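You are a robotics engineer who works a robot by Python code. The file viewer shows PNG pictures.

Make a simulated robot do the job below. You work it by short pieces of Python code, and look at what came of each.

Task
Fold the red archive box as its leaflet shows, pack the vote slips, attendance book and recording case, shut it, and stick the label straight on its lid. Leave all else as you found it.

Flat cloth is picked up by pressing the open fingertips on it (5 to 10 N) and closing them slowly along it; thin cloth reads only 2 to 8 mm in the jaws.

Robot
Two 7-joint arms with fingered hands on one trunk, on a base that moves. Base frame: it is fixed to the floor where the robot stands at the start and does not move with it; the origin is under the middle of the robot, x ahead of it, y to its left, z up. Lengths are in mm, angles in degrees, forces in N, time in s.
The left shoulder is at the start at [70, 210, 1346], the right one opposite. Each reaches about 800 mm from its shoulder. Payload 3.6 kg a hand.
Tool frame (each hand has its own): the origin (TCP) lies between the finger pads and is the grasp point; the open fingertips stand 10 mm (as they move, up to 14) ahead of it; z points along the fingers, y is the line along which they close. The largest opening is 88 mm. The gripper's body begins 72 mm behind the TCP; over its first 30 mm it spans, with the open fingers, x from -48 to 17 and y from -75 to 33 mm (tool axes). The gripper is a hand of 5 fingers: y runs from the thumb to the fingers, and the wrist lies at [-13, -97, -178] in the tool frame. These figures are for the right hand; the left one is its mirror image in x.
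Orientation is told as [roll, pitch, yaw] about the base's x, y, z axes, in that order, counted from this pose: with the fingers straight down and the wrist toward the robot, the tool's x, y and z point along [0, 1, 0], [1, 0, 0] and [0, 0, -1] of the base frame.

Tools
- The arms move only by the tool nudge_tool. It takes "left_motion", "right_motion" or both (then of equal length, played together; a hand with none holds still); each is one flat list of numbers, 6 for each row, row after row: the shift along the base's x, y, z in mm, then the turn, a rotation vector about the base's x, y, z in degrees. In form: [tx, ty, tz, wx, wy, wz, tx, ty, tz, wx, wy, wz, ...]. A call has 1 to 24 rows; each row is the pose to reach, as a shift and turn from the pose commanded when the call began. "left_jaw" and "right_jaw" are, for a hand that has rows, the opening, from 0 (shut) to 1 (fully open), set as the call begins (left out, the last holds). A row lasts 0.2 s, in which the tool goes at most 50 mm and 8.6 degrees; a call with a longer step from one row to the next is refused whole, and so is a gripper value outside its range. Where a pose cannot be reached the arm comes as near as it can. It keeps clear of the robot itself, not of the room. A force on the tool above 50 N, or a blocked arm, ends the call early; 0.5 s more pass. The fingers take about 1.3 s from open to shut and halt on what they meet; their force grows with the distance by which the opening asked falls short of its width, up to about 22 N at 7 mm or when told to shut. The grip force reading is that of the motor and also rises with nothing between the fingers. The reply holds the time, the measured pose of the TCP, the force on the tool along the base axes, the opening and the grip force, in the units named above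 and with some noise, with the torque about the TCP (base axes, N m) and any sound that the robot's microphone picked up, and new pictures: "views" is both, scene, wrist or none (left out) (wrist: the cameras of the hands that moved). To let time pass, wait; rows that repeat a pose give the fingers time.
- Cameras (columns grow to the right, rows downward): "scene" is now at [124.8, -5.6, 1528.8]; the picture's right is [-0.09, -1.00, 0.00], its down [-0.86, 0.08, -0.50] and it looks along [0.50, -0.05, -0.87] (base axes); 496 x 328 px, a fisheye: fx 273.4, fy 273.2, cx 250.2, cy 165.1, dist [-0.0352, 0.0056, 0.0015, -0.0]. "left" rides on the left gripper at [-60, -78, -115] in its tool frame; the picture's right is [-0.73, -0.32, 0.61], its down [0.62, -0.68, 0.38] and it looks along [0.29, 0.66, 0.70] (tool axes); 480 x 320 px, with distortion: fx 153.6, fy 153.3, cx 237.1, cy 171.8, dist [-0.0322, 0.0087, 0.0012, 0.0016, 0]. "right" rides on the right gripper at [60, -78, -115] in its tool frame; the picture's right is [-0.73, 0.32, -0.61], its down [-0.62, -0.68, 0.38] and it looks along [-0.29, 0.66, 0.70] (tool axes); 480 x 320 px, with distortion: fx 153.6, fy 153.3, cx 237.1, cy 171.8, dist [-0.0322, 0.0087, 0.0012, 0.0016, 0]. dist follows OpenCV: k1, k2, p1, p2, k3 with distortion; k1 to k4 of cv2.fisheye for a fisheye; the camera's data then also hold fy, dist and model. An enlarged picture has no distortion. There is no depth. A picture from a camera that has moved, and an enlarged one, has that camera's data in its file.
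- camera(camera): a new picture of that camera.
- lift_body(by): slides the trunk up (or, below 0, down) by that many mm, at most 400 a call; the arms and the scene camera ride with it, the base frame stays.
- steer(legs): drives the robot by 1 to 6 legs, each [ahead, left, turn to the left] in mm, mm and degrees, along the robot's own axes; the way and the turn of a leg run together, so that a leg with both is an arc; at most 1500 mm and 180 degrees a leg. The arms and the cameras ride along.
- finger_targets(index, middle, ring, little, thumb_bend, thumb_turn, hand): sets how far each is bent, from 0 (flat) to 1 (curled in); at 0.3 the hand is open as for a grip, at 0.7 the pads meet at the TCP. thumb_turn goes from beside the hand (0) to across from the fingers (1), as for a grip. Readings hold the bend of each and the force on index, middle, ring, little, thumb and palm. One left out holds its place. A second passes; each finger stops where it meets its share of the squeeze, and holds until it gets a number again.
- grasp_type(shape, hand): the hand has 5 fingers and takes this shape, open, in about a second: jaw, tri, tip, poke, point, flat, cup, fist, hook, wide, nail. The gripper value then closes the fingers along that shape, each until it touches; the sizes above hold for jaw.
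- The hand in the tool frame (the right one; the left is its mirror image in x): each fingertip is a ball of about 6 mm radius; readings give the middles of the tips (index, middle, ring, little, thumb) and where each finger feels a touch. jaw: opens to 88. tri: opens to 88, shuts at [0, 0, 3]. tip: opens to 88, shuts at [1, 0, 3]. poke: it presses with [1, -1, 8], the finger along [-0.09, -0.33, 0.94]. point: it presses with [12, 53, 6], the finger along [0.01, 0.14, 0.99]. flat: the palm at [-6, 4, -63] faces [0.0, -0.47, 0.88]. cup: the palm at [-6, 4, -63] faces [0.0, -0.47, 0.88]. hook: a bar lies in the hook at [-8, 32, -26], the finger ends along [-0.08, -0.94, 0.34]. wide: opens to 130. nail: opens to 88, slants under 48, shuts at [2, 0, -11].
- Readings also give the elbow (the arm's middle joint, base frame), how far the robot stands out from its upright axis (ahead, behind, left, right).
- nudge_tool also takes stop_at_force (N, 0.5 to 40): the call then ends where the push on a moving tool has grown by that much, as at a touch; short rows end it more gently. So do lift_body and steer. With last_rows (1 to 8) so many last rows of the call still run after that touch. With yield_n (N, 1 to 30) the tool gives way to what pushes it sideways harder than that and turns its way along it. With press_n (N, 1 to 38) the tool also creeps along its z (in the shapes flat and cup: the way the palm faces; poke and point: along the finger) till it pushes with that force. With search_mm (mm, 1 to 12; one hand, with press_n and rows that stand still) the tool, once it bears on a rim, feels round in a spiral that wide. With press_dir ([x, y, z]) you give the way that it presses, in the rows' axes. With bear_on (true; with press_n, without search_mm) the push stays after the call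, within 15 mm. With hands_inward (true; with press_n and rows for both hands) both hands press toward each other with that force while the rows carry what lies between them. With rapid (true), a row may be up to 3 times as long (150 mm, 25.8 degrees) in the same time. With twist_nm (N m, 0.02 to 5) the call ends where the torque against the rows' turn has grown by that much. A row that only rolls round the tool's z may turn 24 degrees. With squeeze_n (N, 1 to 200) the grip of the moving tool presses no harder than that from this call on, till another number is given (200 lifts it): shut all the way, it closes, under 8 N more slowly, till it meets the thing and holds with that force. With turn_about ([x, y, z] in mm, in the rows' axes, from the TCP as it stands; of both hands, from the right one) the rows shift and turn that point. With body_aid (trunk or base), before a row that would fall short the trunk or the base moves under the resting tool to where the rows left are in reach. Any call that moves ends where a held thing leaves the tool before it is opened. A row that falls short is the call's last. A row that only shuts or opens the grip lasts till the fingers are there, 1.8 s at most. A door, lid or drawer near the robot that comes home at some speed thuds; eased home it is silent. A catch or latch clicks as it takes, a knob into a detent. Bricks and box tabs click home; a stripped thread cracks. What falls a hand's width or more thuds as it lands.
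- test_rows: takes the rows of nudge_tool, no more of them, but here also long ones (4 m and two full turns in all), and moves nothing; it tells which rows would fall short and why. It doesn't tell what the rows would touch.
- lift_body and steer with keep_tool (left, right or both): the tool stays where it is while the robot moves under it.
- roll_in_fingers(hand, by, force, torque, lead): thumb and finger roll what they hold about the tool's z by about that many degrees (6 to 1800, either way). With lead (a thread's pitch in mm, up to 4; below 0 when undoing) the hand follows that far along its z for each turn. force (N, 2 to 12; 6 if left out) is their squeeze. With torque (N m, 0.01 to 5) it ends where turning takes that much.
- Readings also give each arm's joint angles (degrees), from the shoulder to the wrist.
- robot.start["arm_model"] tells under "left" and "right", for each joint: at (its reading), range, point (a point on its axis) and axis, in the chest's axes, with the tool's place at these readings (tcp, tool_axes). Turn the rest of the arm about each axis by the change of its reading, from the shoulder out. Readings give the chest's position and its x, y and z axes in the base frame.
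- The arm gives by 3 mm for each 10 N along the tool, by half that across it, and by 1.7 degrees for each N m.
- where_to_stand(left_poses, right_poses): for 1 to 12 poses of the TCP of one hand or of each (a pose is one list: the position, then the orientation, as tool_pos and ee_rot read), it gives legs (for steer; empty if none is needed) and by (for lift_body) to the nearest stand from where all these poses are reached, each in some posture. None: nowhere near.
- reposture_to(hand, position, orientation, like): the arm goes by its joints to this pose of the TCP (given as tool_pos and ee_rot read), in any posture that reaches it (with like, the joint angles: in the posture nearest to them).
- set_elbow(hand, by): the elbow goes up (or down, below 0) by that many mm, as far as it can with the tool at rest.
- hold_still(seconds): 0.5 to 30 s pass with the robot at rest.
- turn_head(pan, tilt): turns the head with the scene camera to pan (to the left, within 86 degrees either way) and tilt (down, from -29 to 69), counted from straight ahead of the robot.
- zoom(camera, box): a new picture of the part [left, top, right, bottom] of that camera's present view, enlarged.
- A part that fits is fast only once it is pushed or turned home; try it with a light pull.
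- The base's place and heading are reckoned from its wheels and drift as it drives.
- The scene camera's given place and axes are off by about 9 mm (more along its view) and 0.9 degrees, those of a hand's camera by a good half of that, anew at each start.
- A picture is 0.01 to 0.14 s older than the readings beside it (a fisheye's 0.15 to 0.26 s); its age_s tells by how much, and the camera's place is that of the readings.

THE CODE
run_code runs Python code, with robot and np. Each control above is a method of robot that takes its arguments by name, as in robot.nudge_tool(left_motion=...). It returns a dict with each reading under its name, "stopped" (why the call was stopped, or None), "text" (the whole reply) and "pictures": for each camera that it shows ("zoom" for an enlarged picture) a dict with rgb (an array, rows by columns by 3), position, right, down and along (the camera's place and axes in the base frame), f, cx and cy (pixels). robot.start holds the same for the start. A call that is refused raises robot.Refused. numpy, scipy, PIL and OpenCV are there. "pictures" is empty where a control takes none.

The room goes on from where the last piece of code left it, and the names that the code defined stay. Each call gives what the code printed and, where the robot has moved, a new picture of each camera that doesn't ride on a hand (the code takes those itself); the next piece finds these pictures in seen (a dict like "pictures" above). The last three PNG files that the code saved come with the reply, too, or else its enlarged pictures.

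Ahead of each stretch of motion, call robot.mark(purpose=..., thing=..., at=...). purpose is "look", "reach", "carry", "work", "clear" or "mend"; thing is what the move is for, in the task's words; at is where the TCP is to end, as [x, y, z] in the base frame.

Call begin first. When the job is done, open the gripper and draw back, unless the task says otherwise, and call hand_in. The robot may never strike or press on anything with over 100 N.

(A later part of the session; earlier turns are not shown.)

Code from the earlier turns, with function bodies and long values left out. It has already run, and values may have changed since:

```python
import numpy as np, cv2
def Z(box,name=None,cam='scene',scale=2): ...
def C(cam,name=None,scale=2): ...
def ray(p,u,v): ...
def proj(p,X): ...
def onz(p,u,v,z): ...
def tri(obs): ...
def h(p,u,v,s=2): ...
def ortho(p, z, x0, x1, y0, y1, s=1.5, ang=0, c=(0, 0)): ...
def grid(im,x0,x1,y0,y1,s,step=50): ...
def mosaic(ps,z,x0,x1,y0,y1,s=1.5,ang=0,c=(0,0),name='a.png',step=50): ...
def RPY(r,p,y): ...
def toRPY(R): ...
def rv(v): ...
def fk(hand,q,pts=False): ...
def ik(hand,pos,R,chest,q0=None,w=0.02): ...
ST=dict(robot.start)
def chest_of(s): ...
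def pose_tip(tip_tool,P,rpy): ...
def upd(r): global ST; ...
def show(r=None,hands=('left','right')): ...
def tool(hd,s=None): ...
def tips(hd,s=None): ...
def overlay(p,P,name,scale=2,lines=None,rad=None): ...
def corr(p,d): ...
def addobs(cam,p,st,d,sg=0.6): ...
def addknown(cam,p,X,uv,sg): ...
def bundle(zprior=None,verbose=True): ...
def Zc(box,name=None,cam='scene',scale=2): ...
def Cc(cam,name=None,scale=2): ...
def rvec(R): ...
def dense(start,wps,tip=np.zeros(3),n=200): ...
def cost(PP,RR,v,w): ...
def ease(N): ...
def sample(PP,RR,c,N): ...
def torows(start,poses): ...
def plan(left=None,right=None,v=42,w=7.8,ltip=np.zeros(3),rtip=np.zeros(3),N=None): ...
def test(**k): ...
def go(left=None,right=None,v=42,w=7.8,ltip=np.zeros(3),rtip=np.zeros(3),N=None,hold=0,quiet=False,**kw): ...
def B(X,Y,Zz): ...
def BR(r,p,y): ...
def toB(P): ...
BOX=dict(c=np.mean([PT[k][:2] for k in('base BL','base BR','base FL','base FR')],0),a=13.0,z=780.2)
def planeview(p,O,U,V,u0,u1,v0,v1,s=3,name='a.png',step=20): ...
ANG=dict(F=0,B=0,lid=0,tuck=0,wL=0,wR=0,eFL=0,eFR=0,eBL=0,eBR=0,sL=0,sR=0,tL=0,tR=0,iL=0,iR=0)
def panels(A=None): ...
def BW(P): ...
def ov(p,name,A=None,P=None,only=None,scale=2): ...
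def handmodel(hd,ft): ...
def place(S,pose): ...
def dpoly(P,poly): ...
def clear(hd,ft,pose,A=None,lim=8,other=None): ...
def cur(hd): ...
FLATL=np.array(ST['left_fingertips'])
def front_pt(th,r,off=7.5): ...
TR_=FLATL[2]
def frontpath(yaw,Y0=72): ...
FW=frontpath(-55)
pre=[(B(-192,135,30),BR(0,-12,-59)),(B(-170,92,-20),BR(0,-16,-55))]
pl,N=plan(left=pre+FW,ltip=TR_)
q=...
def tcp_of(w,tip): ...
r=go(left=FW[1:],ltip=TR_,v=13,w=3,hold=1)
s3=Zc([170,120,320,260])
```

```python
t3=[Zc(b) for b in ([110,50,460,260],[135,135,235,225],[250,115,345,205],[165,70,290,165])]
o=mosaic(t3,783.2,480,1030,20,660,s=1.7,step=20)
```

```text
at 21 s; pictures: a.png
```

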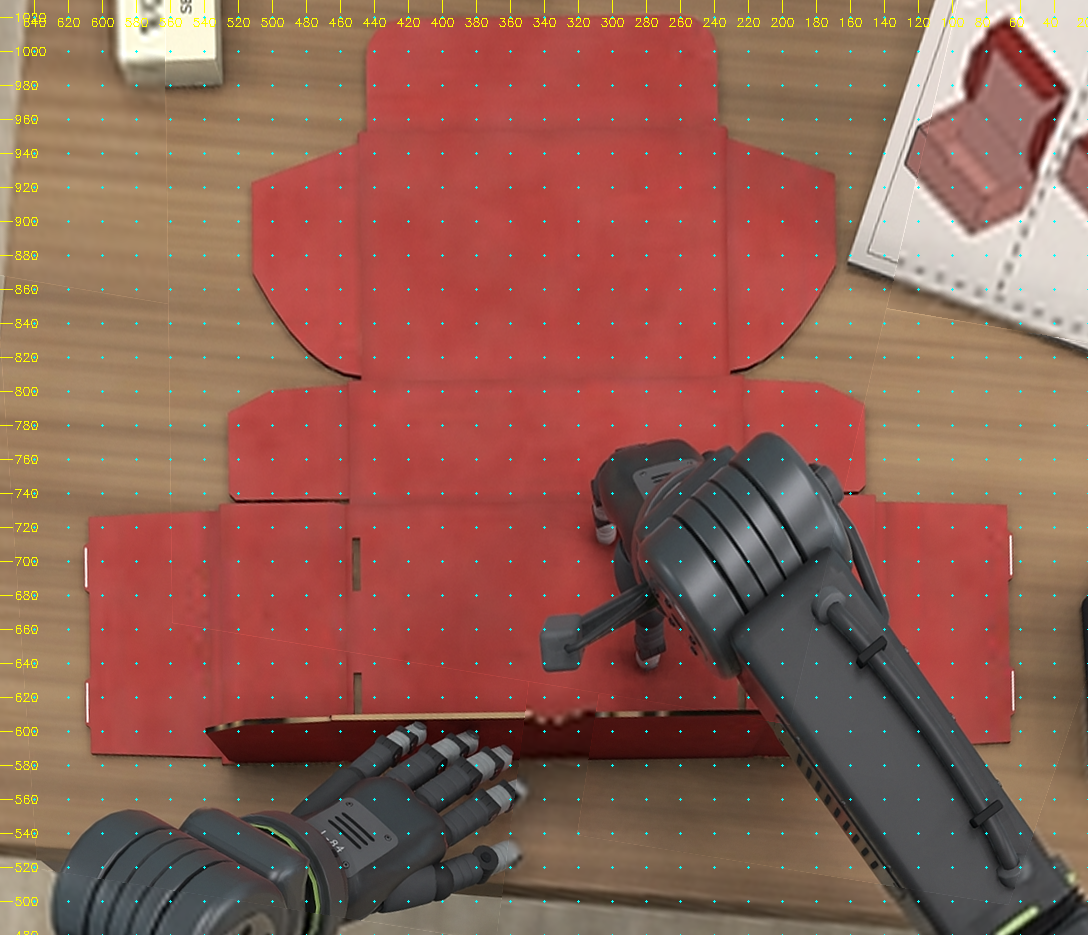

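```python
BOX.update(c=np.array([659.7,337.]),a=0.75)
print(toB(tips('left')),toB(tips('right')))
def fp(th,rr,Y,pit,yaw):
    x,z=front_pt(th,rr); return (B(x,Y,z),BR(0,pit,yaw))
w=[fp(62,56,50,-4,-42),fp(42,56,10,-10,-38),fp(40,57,-22,-12,-35)]
for P,R in w: print(clear('left',FLATL,(P-R@TR_,R),{'F':50},other=cur('right'),lim=5))
for th,pit in((70,-10),(90,-8),(110,-6),(125,-6)):
    P,R=fp(th,57,-22,pit,-35); print(th,clear('left',FLATL,(P-R@TR_,R),{'F':th},other=cur('right'),lim=5),'||',clear('right',ST['right_fingertips'],tool('right'),{'F':th},lim=6))
test(left=w+[fp(th,57,-22,pit,-35) for th,pit in((70,-10),(90,-8),(110,-6),(125,-6))],ltip=TR_)
robot.mark(purpose='mend',thing='red archive box: push the front wall in line with the holding hand',at=tcp_of(w[-1],TR_))
r=go(left=w,ltip=TR_,v=18,w=3)
s3=Zc([170,120,320,260]); ov(s3,'a.png',{'F':60})
L3=Cc('left'); ov(L3,'b.png',{'F':60})
```

```text
[[-117.    20.4   56.5]
 [ -97.6   28.2   54.3]
 [ -90.7   46.    57.1]
 [ -90.6   73.1   69. ]
 [-157.3   24.    77.1]] [[ 54.2 -34.6   8.7]
 [ 58.6 -47.3   8.5]
 [ 60.3 -61.1  12.2]
 [ 64.4 -73.9  22.6]
 [-19.9 -55.5   8.2]]
F:mid=-7 F:ring=-3 F:lit=-1 F:midS=-7 F:ringS=0 F:litS=3 other:ringS-cam=71
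F:ring=4 F:lit=3 F:ringS=4 F:litS=3 other:ringS-cam=73
other:ringS-cam=73
70 F:mid=5 F:ring=0 F:lit=3 F:ringS=1 F:litS=3 other:ringS-cam=42 || base:idx=0 base:mid=0 base:ring=3 base:thb=-2 table:thb=1.2
90 F:mid=4 F:ring=0 F:ringS=5 other:ringS-cam=25 || base:idx=0 base:mid=0 base:ring=3 base:thb=-2 table:thb=1.2
110 F:mid=2 F:ring=0 other:ringS-cam=16 || base:idx=0 base:mid=0 base:ring=3 base:thb=-2 table:thb=1.2
125 F:mid=1 F:ring=0 other:palm-cam=15 || base:idx=0 base:mid=0 base:ring=3 base:thb=-2 F:thbS=0 table:thb=1.2
6 rows: every row is in reach
left fingertips at the last pose, as now bent (base frame): [[592.0, 281.0, 834.0], [610.0, 292.0, 832.0], [615.0, 311.0, 834.0], [610.0, 338.0, 844.0], [551.0, 281.0, 850.0]]
t 23.6 stopped: None
  left [461.4, 329.7, 779.0] [-0.1, -11.9, -34.2] F [-0.3, -0.1, -0.1] w 80.7 ff [0.0, 0.0, 0.0, 0.0, 0.0, 0.0]
   left joints allow a turn about the tool's z of: [170.0, -10.0]
at 24 s; pictures: scene, a.png, b.png
```

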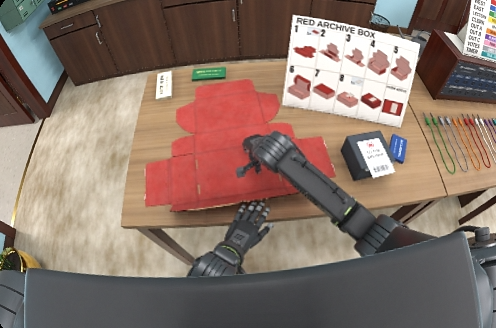

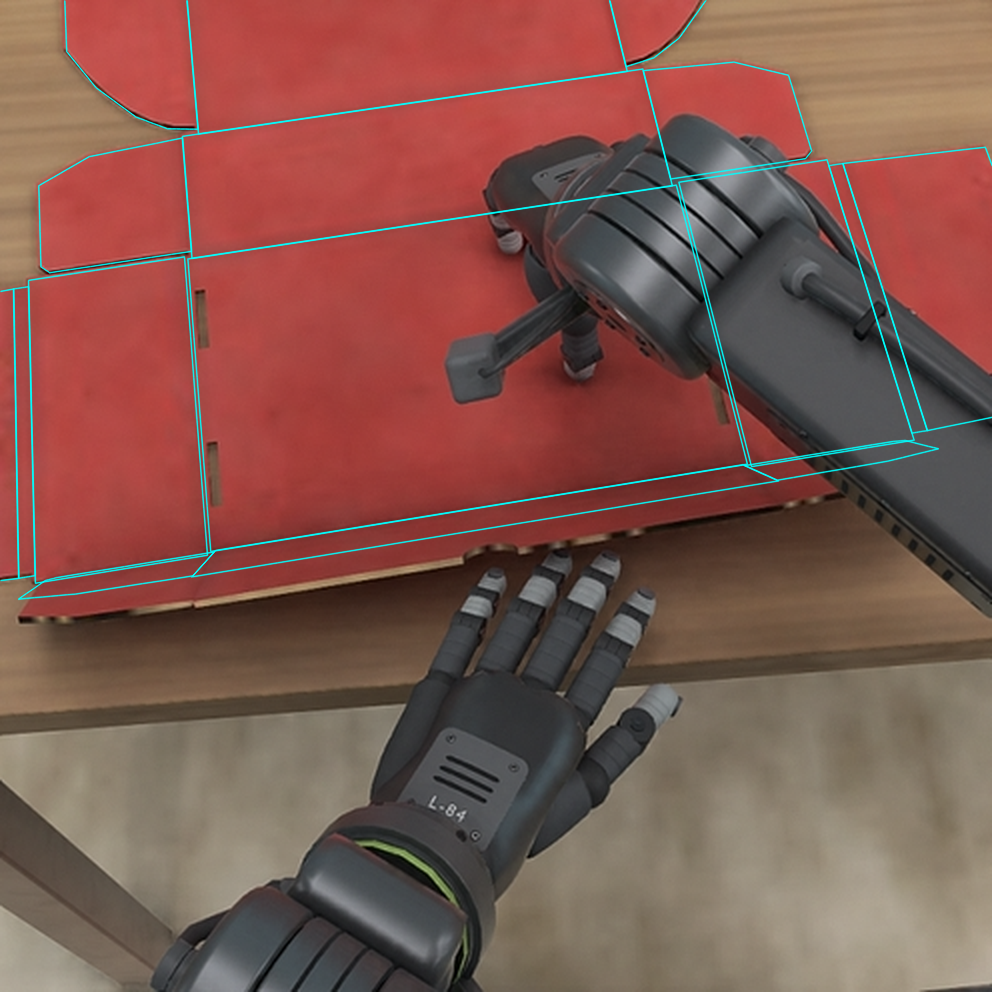

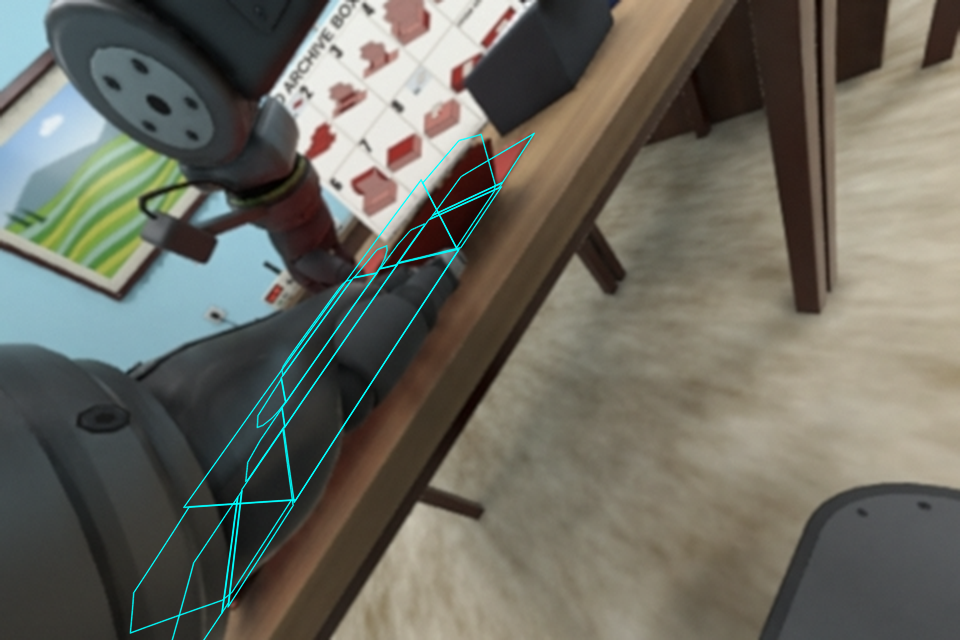

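```python
def fitang(p,key,panel,i,j,uvs,A=None,rng=(-40,190)):
    best=[]
    for a in np.arange(*rng,0.5):
        P=panels({**(A or {}),key:a})[panel]; e=proj(p,BW(np.linspace(P[i],P[j],60)))
        best.append((np.mean([np.min(np.linalg.norm(e-np.array(h(p,*uv)[1:]),axis=1)) for uv in uvs]),a))
    best.sort(); return best[0][1],round(best[0][0],1)
print('F',fitang(s3,'F','F',1,2,[(195,606),(462,560)]))
robot.mark(purpose='work',thing='red archive box: overbend the front wall',at=tcp_of(fp(124,57,-25,-6,-35),TR_))
r=upd(robot.nudge_tool(right_motion=[0]*12,press_n=18,bear_on=True)); show(r,('right',))
r=go(left=[fp(th,57,-25,pit,-35) for th,pit in((55,-11),(70,-10),(90,-8),(110,-6),(124,-6))],ltip=TR_,v=13,w=3,hold=2)
print(r.get('left_touch'),toB(tips('left')));show()
s3=Zc([170,120,320,260]); ov(s3,'a.png',{'F':124})
```

```text
F (np.float64(51.0), np.float64(1.6))
t 24.6 stopped: None
  right [678.8, 290.3, 791.0] [-0.1, -0.3, 12.9] F [1.0, 0.5, 16.9] w 59.0 ff [1.4, 11.9, 0.1, 0.1, 3.0, 0.1]
t 27.3 stopped: None
  left [532.2, 334.5, 808.8] [0.3, -6.4, -34.7] F [-2.4, -0.6, 1.5] w 80.7 ff [0.0, 0.0, 3.4, 0.0, 0.0, 0.0]
   left joints allow a turn about the tool's z of: [140.0, -30.0]
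[None, None, [31.9, 90.6, -24.5], None, None] [[ -70.2  -53.6   57.3]
 [ -52.   -43.2   53.9]
 [ -44.   -24.6   62.6]
 [ -52.3    1.8   65.5]
 [-112.4  -53.9   74.1]]
t 27.3 stopped: None
  left [532.2, 334.5, 808.8] [0.3, -6.4, -34.7] F [-2.4, -0.6, 1.5] w 80.7 ff [0.0, 0.0, 3.4, 0.0, 0.0, 0.0]
  right [677.7, 290.2, 792.0] [-0.2, -0.5, 13.0] F [-1.7, -1.5, 17.4] w 61.3 ff [0.0, 13.3, 0.0, 0.0, 3.7, 0.1]
at 27 s; pictures: scene, a.png
```

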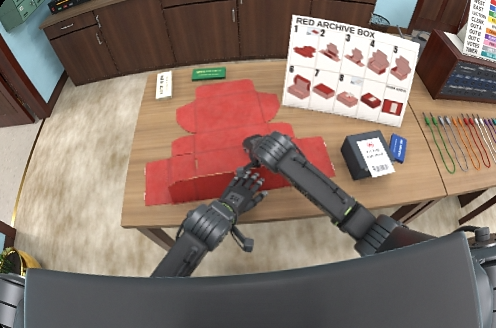

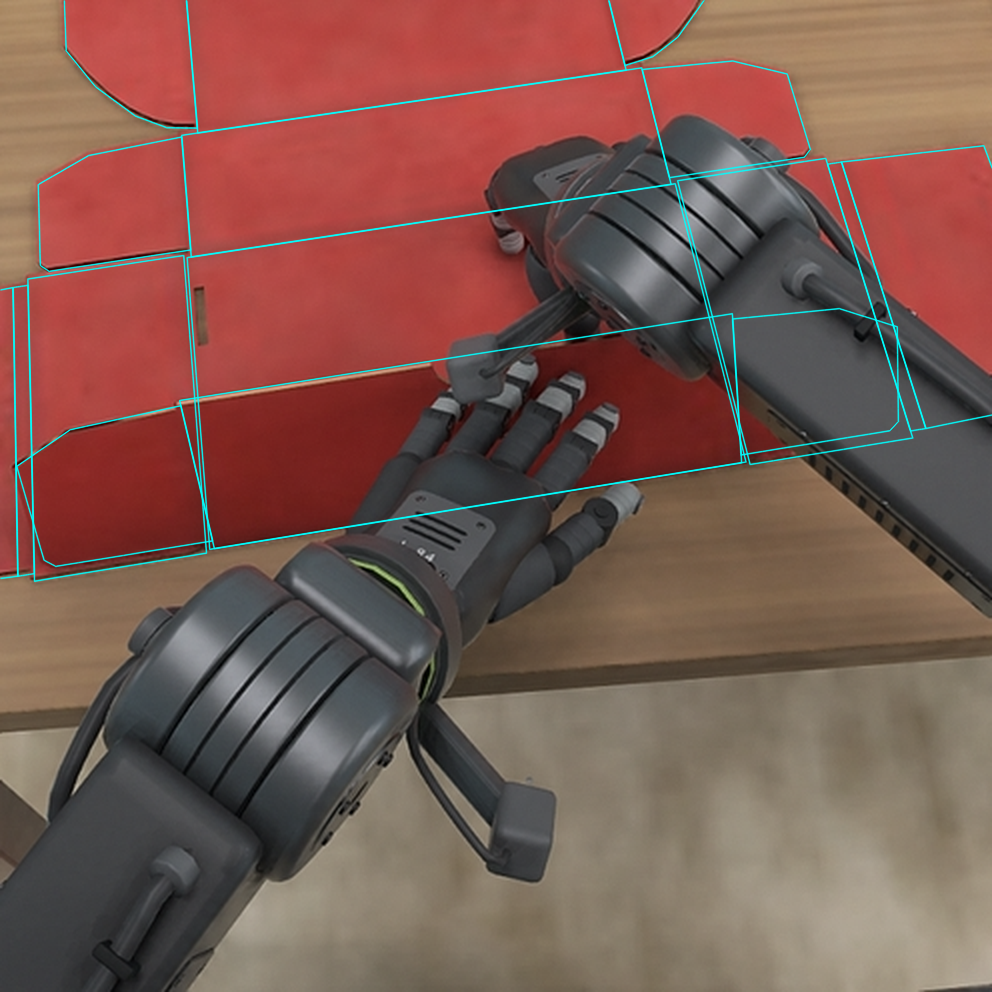

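```python
w=[fp(104,57,-25,-7,-35),fp(76,60,-20,-8,-38),(B(-125,40,95),BR(0,-8,-50)),(B(-110,150,125),BR(0,-10,-62))]
pl,N=plan(left=w,ltip=TR_,v=30,w=5)
for P,R in pl['left'][1]: print(clear('left',FLATL,(P,R),{'F':90},other=cur('right'),lim=5))
test(left=w,ltip=TR_)
robot.mark(purpose='clear',thing='red archive box: front wall',at=tcp_of(w[-1],TR_))
r=go(left=w,ltip=TR_,v=26,w=5)
s3=Zc([170,120,320,260]); ov(s3,'a.png',{'F':90})
R3=Cc('right'); ov(R3,'b.png',{'F':90})
```

```text
F:mid=-8 F:ring=-3 F:lit=-7 F:midS=-8 F:ringS=-4 F:litS=-7 other:litS-cam=17
other:ringS-cam=30
other:ringS-cam=38
other:ringS-cam=39
other:ringS-cam=43
other:mid-cam=51
other:mid-cam=62
other:mid-cam=77
other:mid-cam=96
other:mid-cam=111
other:mid-cam=120
8 rows: every row is in reach
left fingertips at the last pose, as now bent (base frame): [[516.0, 467.0, 903.0], [537.0, 467.0, 901.0], [552.0, 482.0, 908.0], [556.0, 510.0, 910.0], [478.0, 485.0, 918.0]]
t 31.0 stopped: None
  left [485.8, 537.2, 869.6] [-0.3, -9.6, -60.9] F [-0.4, 0.1, 0.4] w 80.7 ff [0.1, 0.0, 0.0, 0.0, 0.1, 0.0]
   left joints allow a turn about the tool's z of: [0.0, 0.0]
at 31 s; pictures: scene, a.png, b.png
```

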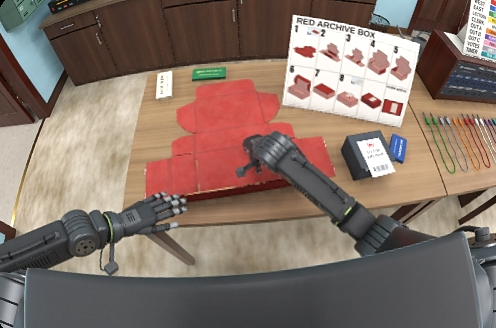

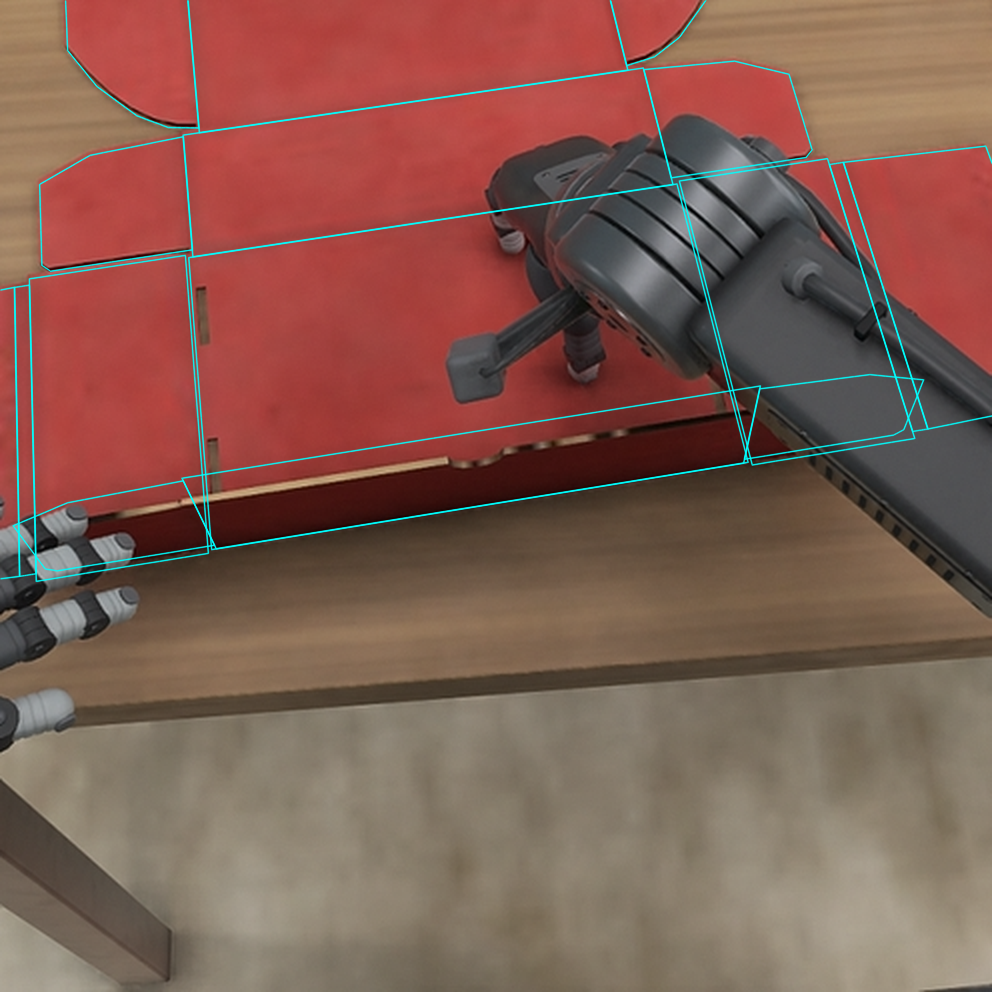

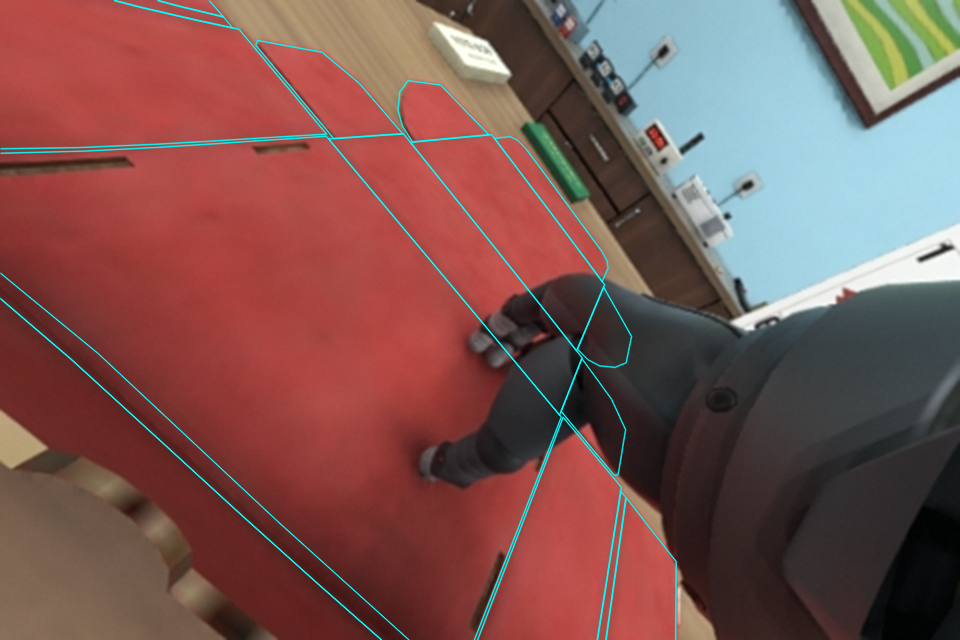

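```python
print(fitang(s3,'F','F',1,2,[(190,500),(445,461)])); ANG['F']=81
print(ST['left_joint angles'],ST['left_elbow'],ST['right_joint angles'],ST['chest position'])
def edge_x(y): return 511+(y-365)*np.tan(np.radians(4.6))
BOX0=dict(BOX); 
cf=np.array([edge_x(338)+39,338.]); BOX.update(c=cf,a=-4.6); print(cf)
TI=FLATL[0]
def back_pt(th,r,off=7.5):
    t=np.radians(th); return np.array([75+r*np.cos(t)+off*np.sin(t),1.5+r*np.sin(t)-off*np.cos(t)])
def bp(th,r,Y,roll,pit,yaw):
    x,z=back_pt(th,r); return (B(x,Y,z),BR(roll,pit,yaw))
SB=[(B(30,270,110),BR(0,-14,-72)),(B(172,215,45),BR(0,-17,-84))]
INS=[(B(175,180,10),BR(0,-17,-85)),(B(175,105,9),BR(0,-17,-85))]
ARC=[bp(th,100,105,0,pit,yw) for th,pit,yw in((20,-17,-86),(45,-15,-88),(70,-13,-92),(95,-12,-95),(115,-12,-97),(130,-12,-98))]
for dz in(0,-50,-90):
    ch=chest_of(ST); ch=(ch[0]+[0,0,dz],ch[1]); q=np.array(ST['left_joint angles']); print('dz',dz)
    for P,R in SB+INS+ARC:
        q,e,a,PP=ik('left',P-R@TI,R,ch,q); print('  ',q,round(e,1),round(a,1),PP[3])
BOX.update(BOX0)
```

```text
(np.float64(82.0), np.float64(1.3))
[-12.7, 78.6, -36.1, 132.0, 51.0, -18.7, -7.0] [286.6, 857.3, 1169.7] [18.0, 12.9, -42.2, 90.4, 4.5, -61.6, 28.3] [179.0, 358.1, 1251.9]
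[547.8 338. ]
dz 0
   [ -4.7  58.   -8.3  88.4 110.3 -66.7 -87.3] 0.0 0.0 [ 290.9  819.2 1084.2]
   [  53.3   25.7  -63.6   11.6  127.1  -79.  -121.9] 7.6 3.0 [ 504.9  657.5 1091.2]
   [  50.6   21.3  -60.    11.1  123.4  -73.5 -123. ] 13.2 5.0 [ 502.3  636.2 1076.8]
   [  50.9   14.9  -62.8   11.1  124.9  -70.4 -119.6] 5.4 2.0 [ 506.6  601.6 1071.7]
   [  52.6   15.2  -63.3   11.1  124.6  -73.9 -118.5] 0.5 0.2 [ 511.5  603.  1079. ]
   [ 48.4  33.4 -66.3  50.3 121.3 -64.5 -99.2] 0.0 0.0 [ 478.8  696.5 1081.6]
   [ 48.3  41.6 -68.2  66.9 118.6 -62.9 -91.9] 0.0 0.0 [ 462.9  734.4 1096.3]
   [ 46.5  48.2 -69.4  79.5 116.9 -60.6 -88.3] 0.0 0.0 [ 442.8  762.5 1105.3]
   [ 43.8  51.7 -70.2  85.9 116.4 -58.4 -88.6] 0.0 0.0 [ 426.8  777.  1106.7]
   [ 41.2  53.4 -70.8  88.8 115.9 -56.4 -89.9] 0.0 0.0 [ 416.1  783.5 1104.6]
dz -50
   [ -8.   62.6  -2.3  95.6 112.4 -67.6 -81.1] 0.0 0.0 [ 285.6  833.6 1057.4]
   [  54.4   34.4  -65.8   28.4  128.9  -79.  -111.7] 0.1 0.1 [ 493.8  700.  1056.1]
   [  56.4   23.4  -78.2   12.1  140.   -79.  -120.1] 1.5 0.6 [ 512.7  643.4 1045.6]
   [  54.4   28.6  -80.1   37.2  138.4  -63.4 -108. ] 0.0 0.0 [ 500.2  669.8 1041.9]
   [  55.8   32.3  -80.9   44.6  137.5  -62.2 -104.4] 0.0 0.0 [ 497.9  688.3 1052.1]
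   [ 59.4  41.3 -83.5  62.3 133.9 -58.2 -95.2] 0.0 0.0 [ 487.1  730.  1078.4]
   [ 62.4  47.9 -85.6  75.5 130.4 -57.4 -89.6] 0.0 0.0 [ 474.7  758.1 1099.2]
   [ 62.8  53.8 -87.1  86.9 127.7 -55.4 -86.6] 0.0 0.0 [ 456.3  781.7 1110.3]
   [ 61.1  57.3 -88.1  93.3 126.4 -53.3 -86.9] 0.0 0.0 [ 441.4  794.7 1111.7]
   [ 58.9  59.1 -88.7  96.5 125.3 -51.3 -88. ] 0.0 0.0 [ 431.4  801.1 1108.8]
dz -90
   [-10.3  65.1   3.8 100.  113.6 -69.6 -76. ] 0.0 0.0 [ 282.9  840.9 1031.5]
   [  51.3   40.4  -55.2   43.5  120.3  -79.  -101.2] 0.1 0.0 [ 475.4  730.6 1019.8]
   [  50.6   33.9  -56.3   37.4  119.2  -76.8 -104.7] 0.0 0.0 [ 486.5  700.1 1005.1]
   [ 48.   32.7 -58.2  50.7 116.6 -67.  -94.5] 0.0 0.0 [480.8 694.5 992.5]
   [ 48.8  35.  -58.4  55.4 116.5 -67.5 -91.5] 0.0 0.0 [479.1 705.5 999.3]
   [ 49.9  41.8 -59.3  69.3 114.8 -67.1 -82.8] 0.0 0.0 [ 468.4  736.2 1016. ]
   [ 50.5  47.5 -59.9  80.7 113.7 -68.3 -77.7] 0.0 0.0 [ 456.1  760.2 1030.1]
   [ 48.6  53.2 -60.2  91.5 113.5 -67.2 -75. ] 0.0 0.0 [ 436.3  783.  1038.5]
   [ 45.7  57.1 -60.8  98.  113.7 -65.  -75.5] 0.0 0.0 [ 419.1  797.2 1041.3]
   [ 42.8  59.2 -61.3 101.5 113.3 -62.8 -76.7] 0.0 0.0 [ 406.9  804.8 1040.8]
at 31 s; pictures: none, as the robot has not moved
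```

```python
TTH=np.array(ST['right_fingertips'][4]); T,R=tool('right'); th0=T+R@TTH; print(th0,TTH)
BOX.update(c=cf,a=-4.6)
Rn=RPY(0,0,8)
thf=B(-67.5,-55,14)
wr=[(th0+[-8,0,5.5],RPY(0,0,12.5)),(th0+[-48,1,5.8],RPY(0,0,11.5)),(thf,Rn)]
wl=[(B(20,250,150),BR(0,-12,-66)),(B(90,262,150),BR(0,-14,-74))]
test(left=wl,right=wr,ltip=TI,rtip=TTH)
robot.mark(purpose='work',thing='red archive box: pull it to the table edge by its front wall',at=tcp_of(wr[-1],TTH))
r=go(left=wl,right=wr,ltip=TI,rtip=TTH,v=13,w=3)
t3=[Zc(b) for b in ([110,50,460,262],[125,165,225,260],[250,150,350,250],[165,90,290,185])]
o=mosaic(t3,783.2,420,950,20,660,s=1.7,step=20)
```

```text
[640.9 283.6 789.4] [  0.5 -38.3   2.1]
7 rows: every row is in reach
left fingertips at the last pose, as now bent (base frame): [[661.0, 589.0, 936.0], [681.0, 584.0, 935.0], [697.0, 594.0, 938.0], [712.0, 619.0, 942.0], [630.0, 620.0, 947.0]]
right fingertips at the last pose, as now bent (base frame): [[548.0, 302.0, 785.0], [550.0, 288.0, 785.0], [552.0, 274.0, 788.0], [555.0, 262.0, 799.0], [474.0, 287.0, 787.0]]
t 36.5 stopped: None
  left [658.8, 660.0, 900.9] [0.1, -13.9, -78.5] F [0.0, 0.3, -0.7] w 80.7 ff [0.0, 0.0, 0.1, 0.0, 0.1, 0.1]
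  right [515.4, 293.0, 792.2] [0.1, -0.4, 8.5] F [5.6, -0.5, 13.6] w 60.9 ff [0.0, 10.8, 0.0, 0.0, 2.8, 0.1]
   left joints allow a turn about the tool's z of: [30.0, -40.0] | right joints allow a turn about the tool's z of: [40.0, -280.0]
at 37 s; pictures: scene, a.png
```

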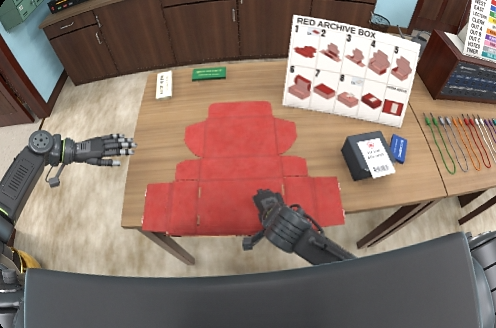

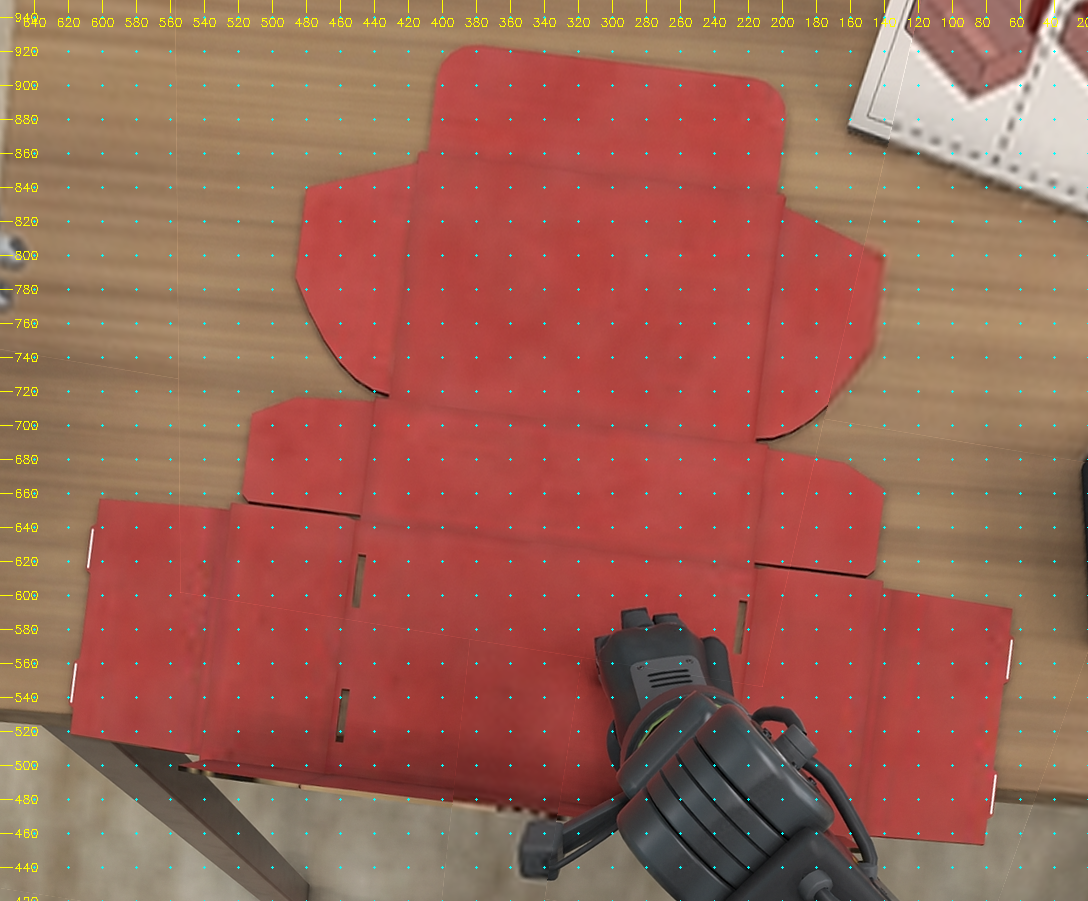

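```python
BOX.update(c=np.array([555.2,341.6]),a=-6.9)
rr=robot.test_rows(right_motion=[0]*6); print({k:v for k,v in rr.items() if k!='text'}.keys(), rr['text'])
print(tips('right'),toB(tips('right')),ST['right_torque'],ST.get('right_touch'),ST['right_fingertips'])
import re,ast
def cmd(hd):
    T,R=tool(hd); F=np.array(ST[hd+'_ft_force'])
    if np.linalg.norm(F)<2.5: return T,R
    t=robot.test_rows(**{hd+'_motion':[0]*6})['text']
    P=np.array(ast.literal_eval(re.search(r'\[\[.*\]\]',t).group(0)))
    R2=rv(-1.7*np.array(ST[hd+'_torque']))@R
    return (P-np.array(ST[hd+'_fingertips'])@R2.T).mean(0),R2
print(cmd('right')[0],tool('right')[0])
```

```text
dict_keys(['stopped', 'every row is in reach', 'right fingertips at the last pose, as now bent (base frame)', 'pictures']) every row is in reach
right fingertips at the last pose, as now bent (base frame): [[548.0, 302.0, 785.0], [552.0, 289.0, 785.0], [552.0, 274.0, 788.0], [555.0, 262.0, 799.0], [476.0, 287.0, 787.0]]
[[551.5 302.7 789.8]
 [555.2 290.1 789.6]
 [555.9 275.9 793.1]
 [559.2 262.8 803.5]
 [479.6 287.1 789.7]] [[  1.  -39.    9.6]
 [  6.2 -51.2   9.4]
 [  8.6 -65.2  12.9]
 [ 13.4 -77.7  23.3]
 [-68.5 -63.1   9.5]] [-0.03, -0.38, 0.07] [None, [-7.6, 39.2, 10.1], None, None, [3.0, -43.2, 2.7]] [[4.3, 37.1, 2.7], [-8.8, 38.9, 2.9], [-22.9, 37.5, -0.7], [-36.3, 38.9, -11.1], [-0.5, -36.3, 2.2]]
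[511.8 292.1 788.1] [515.4 293.  792.2]
at 37 s; pictures: scene
```

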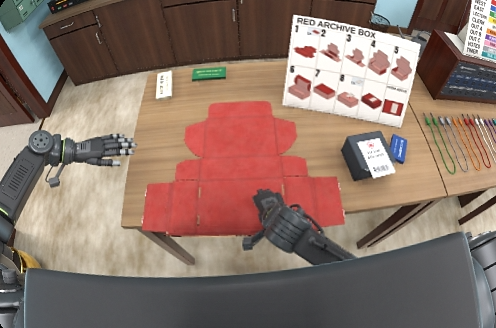

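```python
def plan(left=None,right=None,v=42,w=7.8,ltip=np.zeros(3),rtip=np.zeros(3),N=None):
    D={}
    for hd,wp,tp in(('left',left,ltip),('right',right,rtip)):
        if wp is not None:
            st=cmd(hd); PP,RR=dense(st,wp,np.array(tp,float)); D[hd]=(st,PP,RR,cost(PP,RR,v,w))
    if N is None:
        cm=max(d[3][-1] for d in D.values()); N=1
        while np.max(np.diff(np.r_[0,ease(N)]))*cm>1.0001: N+=1
    return {hd:(d[0],sample(d[1],d[2],d[3],N)) for hd,d in D.items()},N
TTH=np.array([0,-37.5,2.2])
Rh=BR(0,0,14)
wr=[(B(-65,-60,15),Rh),(B(-60,0,17),Rh),(B(-63,48,16),Rh),(B(-77,54,15),Rh)]
E=np.array([edge_x(400),400,780.2]); ax=rv([0,0,-4.6])@[0,1,0]
def rock(P,R,a): M=rv(-ax*a); return (E+M@(P-E),M@R)
w2=[rock(B(-72,54,9),Rh,a) for a in(0,10,22)]
test(right=wr+w2,rtip=TTH)
ch=chest_of(ST); ch=(ch[0]+[0,0,-70],ch[1]); q=np.array(ST['right_joint angles'])
for P,R in wr+w2:
    q,e,a,PP=ik('right',P-R@TTH,R,ch,q); print('  ',q,round(e,1),round(a,1),PP[3],PP[5])
```

```text
8 rows: every row is in reach
right fingertips at the last pose, as now bent (base frame): [[557.0, 418.0, 806.0], [561.0, 405.0, 808.0], [559.0, 391.0, 811.0], [557.0, 378.0, 822.0], [490.0, 404.0, 781.0]]
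   [-16.4   1.5 -31.5 129.7 -18.1 -79.   15.6] 0.0 0.0 [174.7 154.1 879.9] [425.9 270.  975.2]
   [-13.6  -7.4 -37.2 121.8 -26.5 -79.   17. ] 0.0 0.0 [191.6 202.8 882.6] [438.1 329.  977.2]
   [-12.  -12.8 -41.8 114.6 -32.4 -78.2  20.8] 0.0 0.0 [202.1 232.3 888.6] [440.9 377.  976.2]
   [-13.5 -12.5 -44.1 115.  -34.3 -78.2  22.6] 0.0 0.0 [193.2 231.9 889.6] [427.7 384.6 975.2]
   [-12.9 -12.3 -43.3 113.7 -33.6 -77.2  22.8] 0.0 0.0 [196.7 230.8 888.8] [432.7 384.  969.2]
   [-15.8  -7.8 -47.6 114.6 -42.  -68.1  29.5] 0.0 0.0 [177.3 209.9 886.6] [401.2 386.5 952.5]
   [-18.2  -2.9 -52.  113.1 -55.8 -58.4  41.2] 0.0 0.0 [161.  186.1 885.9] [367.9 389.2 925.7]
at 37 s; pictures: scene
```

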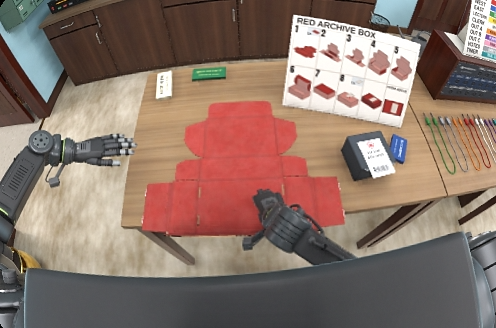

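```python
robot.mark(purpose='work',thing='red archive box: draw its left side over the table edge',at=tcp_of(wr[-1],TTH))
r=go(right=wr,rtip=TTH,v=20,w=3)
print(toB(tips('right')))
robot.mark(purpose='reach',thing='red archive box: lid',at=(tool('left')[0]-[0,0,65]).tolist())
r=upd(robot.lift_body(by=-65,keep_tool='right')); show(r); print(r['chest position'],r['left_joint angles'],r['right_joint angles'])
r=upd(robot.finger_targets(hand='left',thumb_turn=0.5,thumb_bend=0.85)); print(r['left_fingertips'],r['left_bend'])
t3=[Zc(b) for b in ([90,40,460,262],[110,165,225,265],[250,150,360,260],[155,90,290,195])]
o=mosaic(t3,783.2,420,950,20,660,s=1.7,step=20)
L3=Cc('left','b.png')
```

```text
t 39.5 stopped: None
  right [520.3, 411.5, 797.1] [-0.3, 0.8, 6.8] F [0.5, 0.2, -0.3] w 60.8 ff [0.0, 0.0, 0.1, 0.1, 0.5, 0.1]
   right joints allow a turn about the tool's z of: [10.0, -200.0]
[[ -8.1  78.1  13.7]
 [ -5.8  65.6  12.9]
 [ -1.2  51.8  17.2]
 [  3.5  39.2  27.6]
 [-79.7  56.3  14.5]]
t 40.9 stopped: None
  left [657.3, 662.2, 847.4] [0.1, -14.0, -78.5] F [-0.2, -0.9, -0.1] w 80.7 ff [0.1, 0.0, 0.1, 0.0, 0.0, 0.1]
  right [520.1, 411.1, 797.4] [-0.3, 0.8, 6.8] F [0.0, 0.8, -0.1] w 60.8 ff [0.0, 0.0, 0.0, 0.0, 0.0, 0.1]
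[180.9, 358.1, 1199.8] [24.8, 64.9, -38.4, 82.3, 121.1, -63.7, -86.1] [-7.5, -5.6, -49.0, 112.6, -30.1, -80.9, 32.3]
[[-9.6, 80.0, -20.0], [9.4, 88.4, -15.5], [27.1, 83.0, -20.7], [45.9, 63.5, -29.8], [-52.3, 23.5, -32.5]] [0.0, 0.0, 0.0, 0.0, 0.85, 0.23]
at 42 s; pictures: scene, a.png, b.png
```

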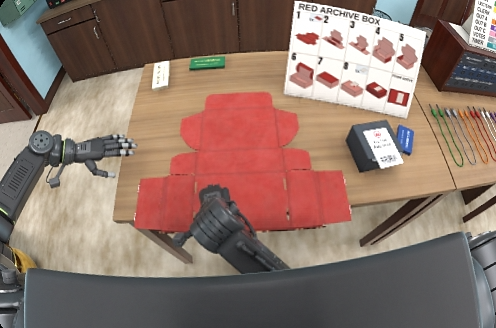

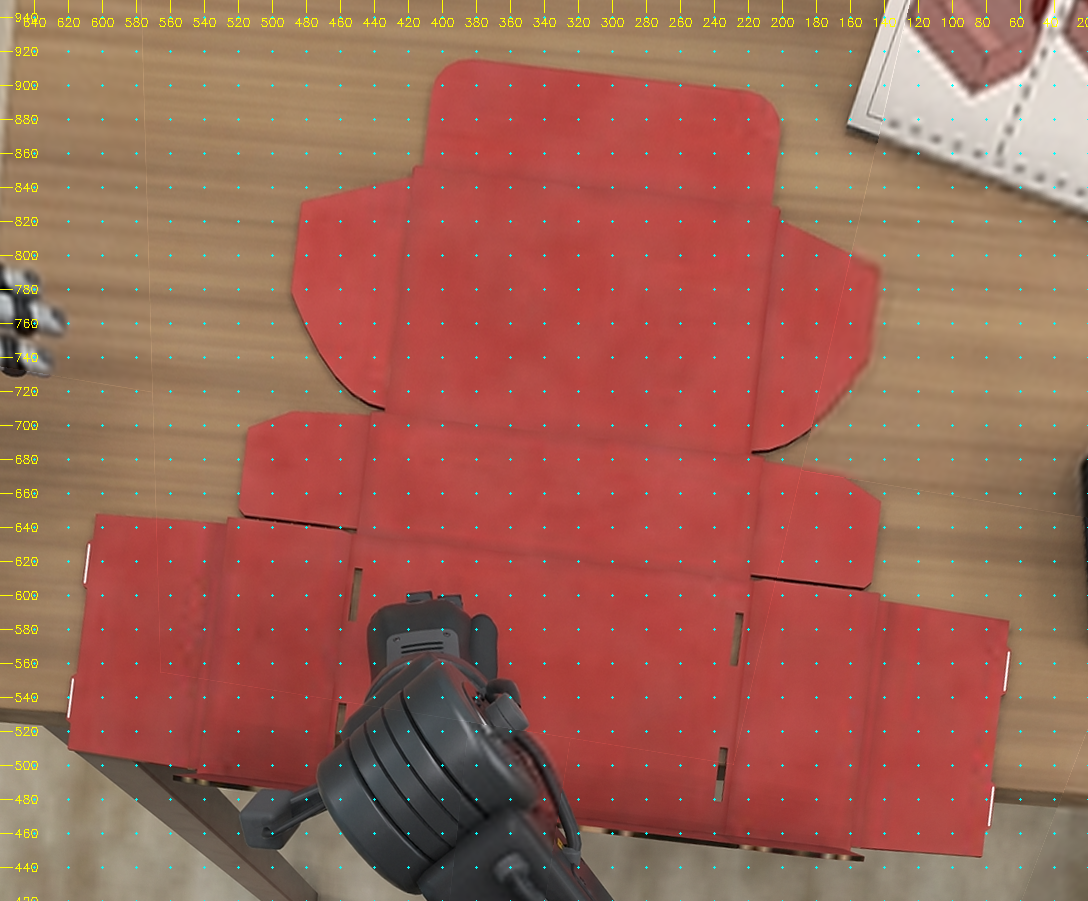

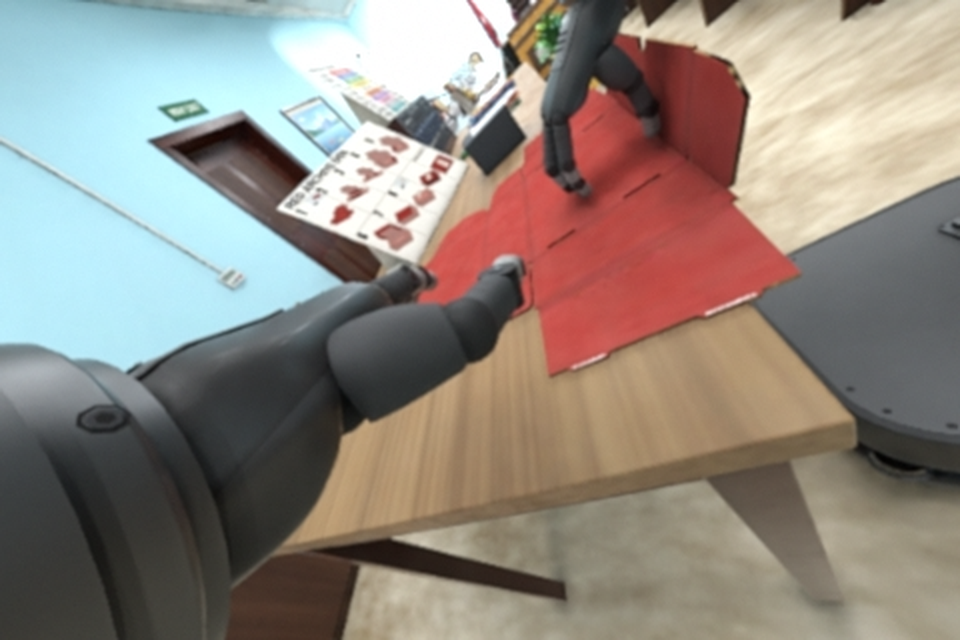

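```python
def frompix(pix,x1,y1,s): return np.array([[x1-v/s,y1-u/s] for u,v in pix])
q4=frompix([(68,748),(96,514),(1009,621),(981,856)],950,660,1.7); print(q4.mean(0),np.degrees(np.arctan2(*((q4[0]+q4[1])-(q4[2]+q4[3]))[::1])))
BOX.update(c=q4.mean(0),a=-np.degrees(np.arctan2(*((q4[0]+q4[1])-(q4[2]+q4[3])))))
print(BOX, 'edge X at Y=60',toB([edge_x(400),400,780])[0])
r=upd(robot.finger_targets(hand='left',thumb_turn=0.0,thumb_bend=0.7)); print(r['left_fingertips'],r['left_bend'])
print(toB(tips('right')))
```

```text
[547.2 343.2] 6.7152984033980845
{'c': array([547.2, 343.2]), 'a': np.float64(-6.7152984033980845), 'z': 780.2} edge X at Y=60 -39.798609826096296
[[-9.6, 80.0, -20.0], [9.4, 88.4, -15.5], [27.1, 83.0, -20.7], [45.9, 63.5, -29.8], [-75.7, 9.0, -43.0]] [0.0, 0.0, 0.0, 0.0, 0.79, 0.2]
[[  0.1  77.2  13.5]
 [  2.2  64.7  12.7]
 [  6.8  50.9  17. ]
 [ 11.5  38.3  27.4]
 [-71.7  55.7  14.3]]
at 43 s; pictures: scene
```

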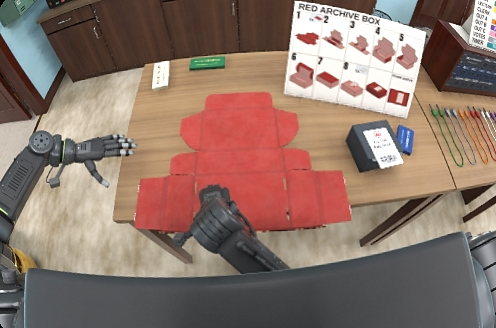

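```python
r=upd(robot.grasp_type(shape='flat',hand='left')); print(r['left_fingertips'])
FLATL=np.array(r['left_fingertips']); TT=FLATL[4]
PRE=[(B(140,250,70),BR(0,-17,-64)),(B(180,212,30),BR(0,-20,-60))]
INS=[(B(179,175,20),BR(0,-20,-63)),(B(178,134,18),BR(0,-20,-65))]
Rh=BR(0,1.5,14)
land=[(B(-68,55,12),Rh)]
for P,R in PRE+INS: print(clear('left',FLATL,(P-R@TT,R),lim=12),toB(place(handmodel('left',FLATL),(P-R@TT,R))[:,:3])[[10,21,32,43,-1,-4]].round().tolist())
test(left=PRE+INS,ltip=TT)
```

```text
[[-9.6, 80.0, -20.0], [9.4, 88.4, -15.5], [27.1, 83.0, -20.7], [45.9, 63.5, -29.8], [-35.6, 46.8, -39.2]]
 [[180.0, 228.0, 61.0], [201.0, 228.0, 59.0], [214.0, 242.0, 63.0], [221.0, 269.0, 66.0], [96.0, 386.0, 127.0], [51.0, 372.0, 110.0]]
table:thbS=8.5 [[221.0, 192.0, 23.0], [243.0, 194.0, 22.0], [254.0, 208.0, 25.0], [260.0, 236.0, 27.0], [126.0, 347.0, 79.0], [82.0, 329.0, 62.0]]
wL:idx=4 wL:mid=3 wL:ring=6 wL:idxS=9 wL:midS=9 table:thbS=-1.5 [[219.0, 153.0, 13.0], [241.0, 153.0, 12.0], [253.0, 168.0, 15.0], [260.0, 195.0, 17.0], [132.0, 313.0, 69.0], [87.0, 297.0, 52.0]]
lid:idx=3 lid:mid=1 lid:idxS=11 lid:midS=12 wL:idx=2 wL:mid=1 wL:ring=4 wL:lit=6 wL:thb=-1 wL:idxS=7 wL:midS=7 wL:thbS=-1 table:thbS=-3.5 [[218.0, 111.0, 11.0], [239.0, 110.0, 10.0], [252.0, 124.0, 13.0], [260.0, 151.0, 15.0], [136.0, 274.0, 67.0], [90.0, 260.0, 50.0]]
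8 rows: every row is in reach
left fingertips at the last pose, as now bent (base frame): [[776.0, 427.0, 792.0], [797.0, 424.0, 791.0], [812.0, 436.0, 794.0], [823.0, 463.0, 795.0], [740.0, 455.0, 798.0]]
at 44 s; pictures: scene
```

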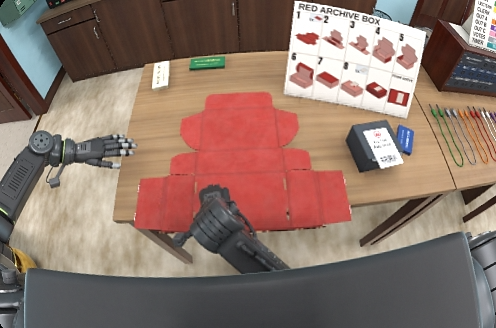

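```python
PRE=[(B(140,250,70),BR(0,-15,-64)),(B(180,212,32),BR(0,-16,-60))]
INS=[(B(179,175,24),BR(0,-16,-63)),(B(178,134,23),BR(0,-16,-65))]
robot.mark(purpose='reach',thing='red archive box: lid and back wall',at=tcp_of(PRE[-1],TT))
go(left=PRE,right=land,ltip=TT,rtip=TTH,v=25)
robot.mark(purpose='work',thing='red archive box: rock it on the table edge to lift the lid',at=tcp_of(rock(B(-68,55,9),Rh,20),TTH))
r=upd(robot.nudge_tool(right_motion=[0]*18,press_n=9,bear_on=True)); show(r,('right',)); print(toB(tips('right')))
Tc,Rc=cmd('right')
E=np.array([edge_x(400),400,781.5])
w2=[rock(Tc,Rc,a) for a in(7,14,21)]
r=go(right=w2,v=10,w=3,press_n=9,bear_on=True,hold=1); print(toB(tips('right')))
L3=Cc('left','a.png'); s3=Zc([110,80,360,260],'b.png')
```

```text
t 46.2 stopped: None
  left [769.3, 576.7, 761.5] [-0.2, -16.1, -66.9] F [-0.2, 0.3, -0.4] w 80.6 ff [0.1, 0.0, 0.0, 0.0, 0.1, 0.1]
  right [524.2, 410.2, 794.8] [-0.1, 1.2, 7.4] F [-0.5, 0.0, 0.5] w 60.8 ff [0.1, 0.2, 0.0, 0.1, 0.0, 0.0]
   left joints allow a turn about the tool's z of: [20.0, -30.0] | right joints allow a turn about the tool's z of: [0.0, -210.0]
t 47.1 stopped: None
  right [524.8, 411.0, 791.7] [0.0, 0.6, 7.1] F [-1.2, -0.7, 10.1] w 60.6 ff [3.6, 6.5, 0.1, 0.0, 0.0, 0.0]
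[[  4.8  77.7   8.4]
 [  7.   65.2   7.6]
 [ 11.7  51.4  11.8]
 [ 16.4  38.7  22.2]
 [-66.8  55.8   9. ]]
t 49.8 stopped: None
  right [521.2, 410.7, 794.4] [-4.2, -19.0, 7.7] F [-1.5, 0.5, 7.6] w 61.3 ff [0.0, 2.4, 0.0, 0.0, 6.2, 0.0]
   right joints allow a turn about the tool's z of: [10.0, -220.0]
[[  0.2  76.9  23.4]
 [  3.3  63.1  24.3]
 [  5.5  50.5  28.7]
 [  6.4  37.7  39.8]
 [-67.8  54.6   0.4]]
at 50 s; pictures: scene, a.png, b.png
```

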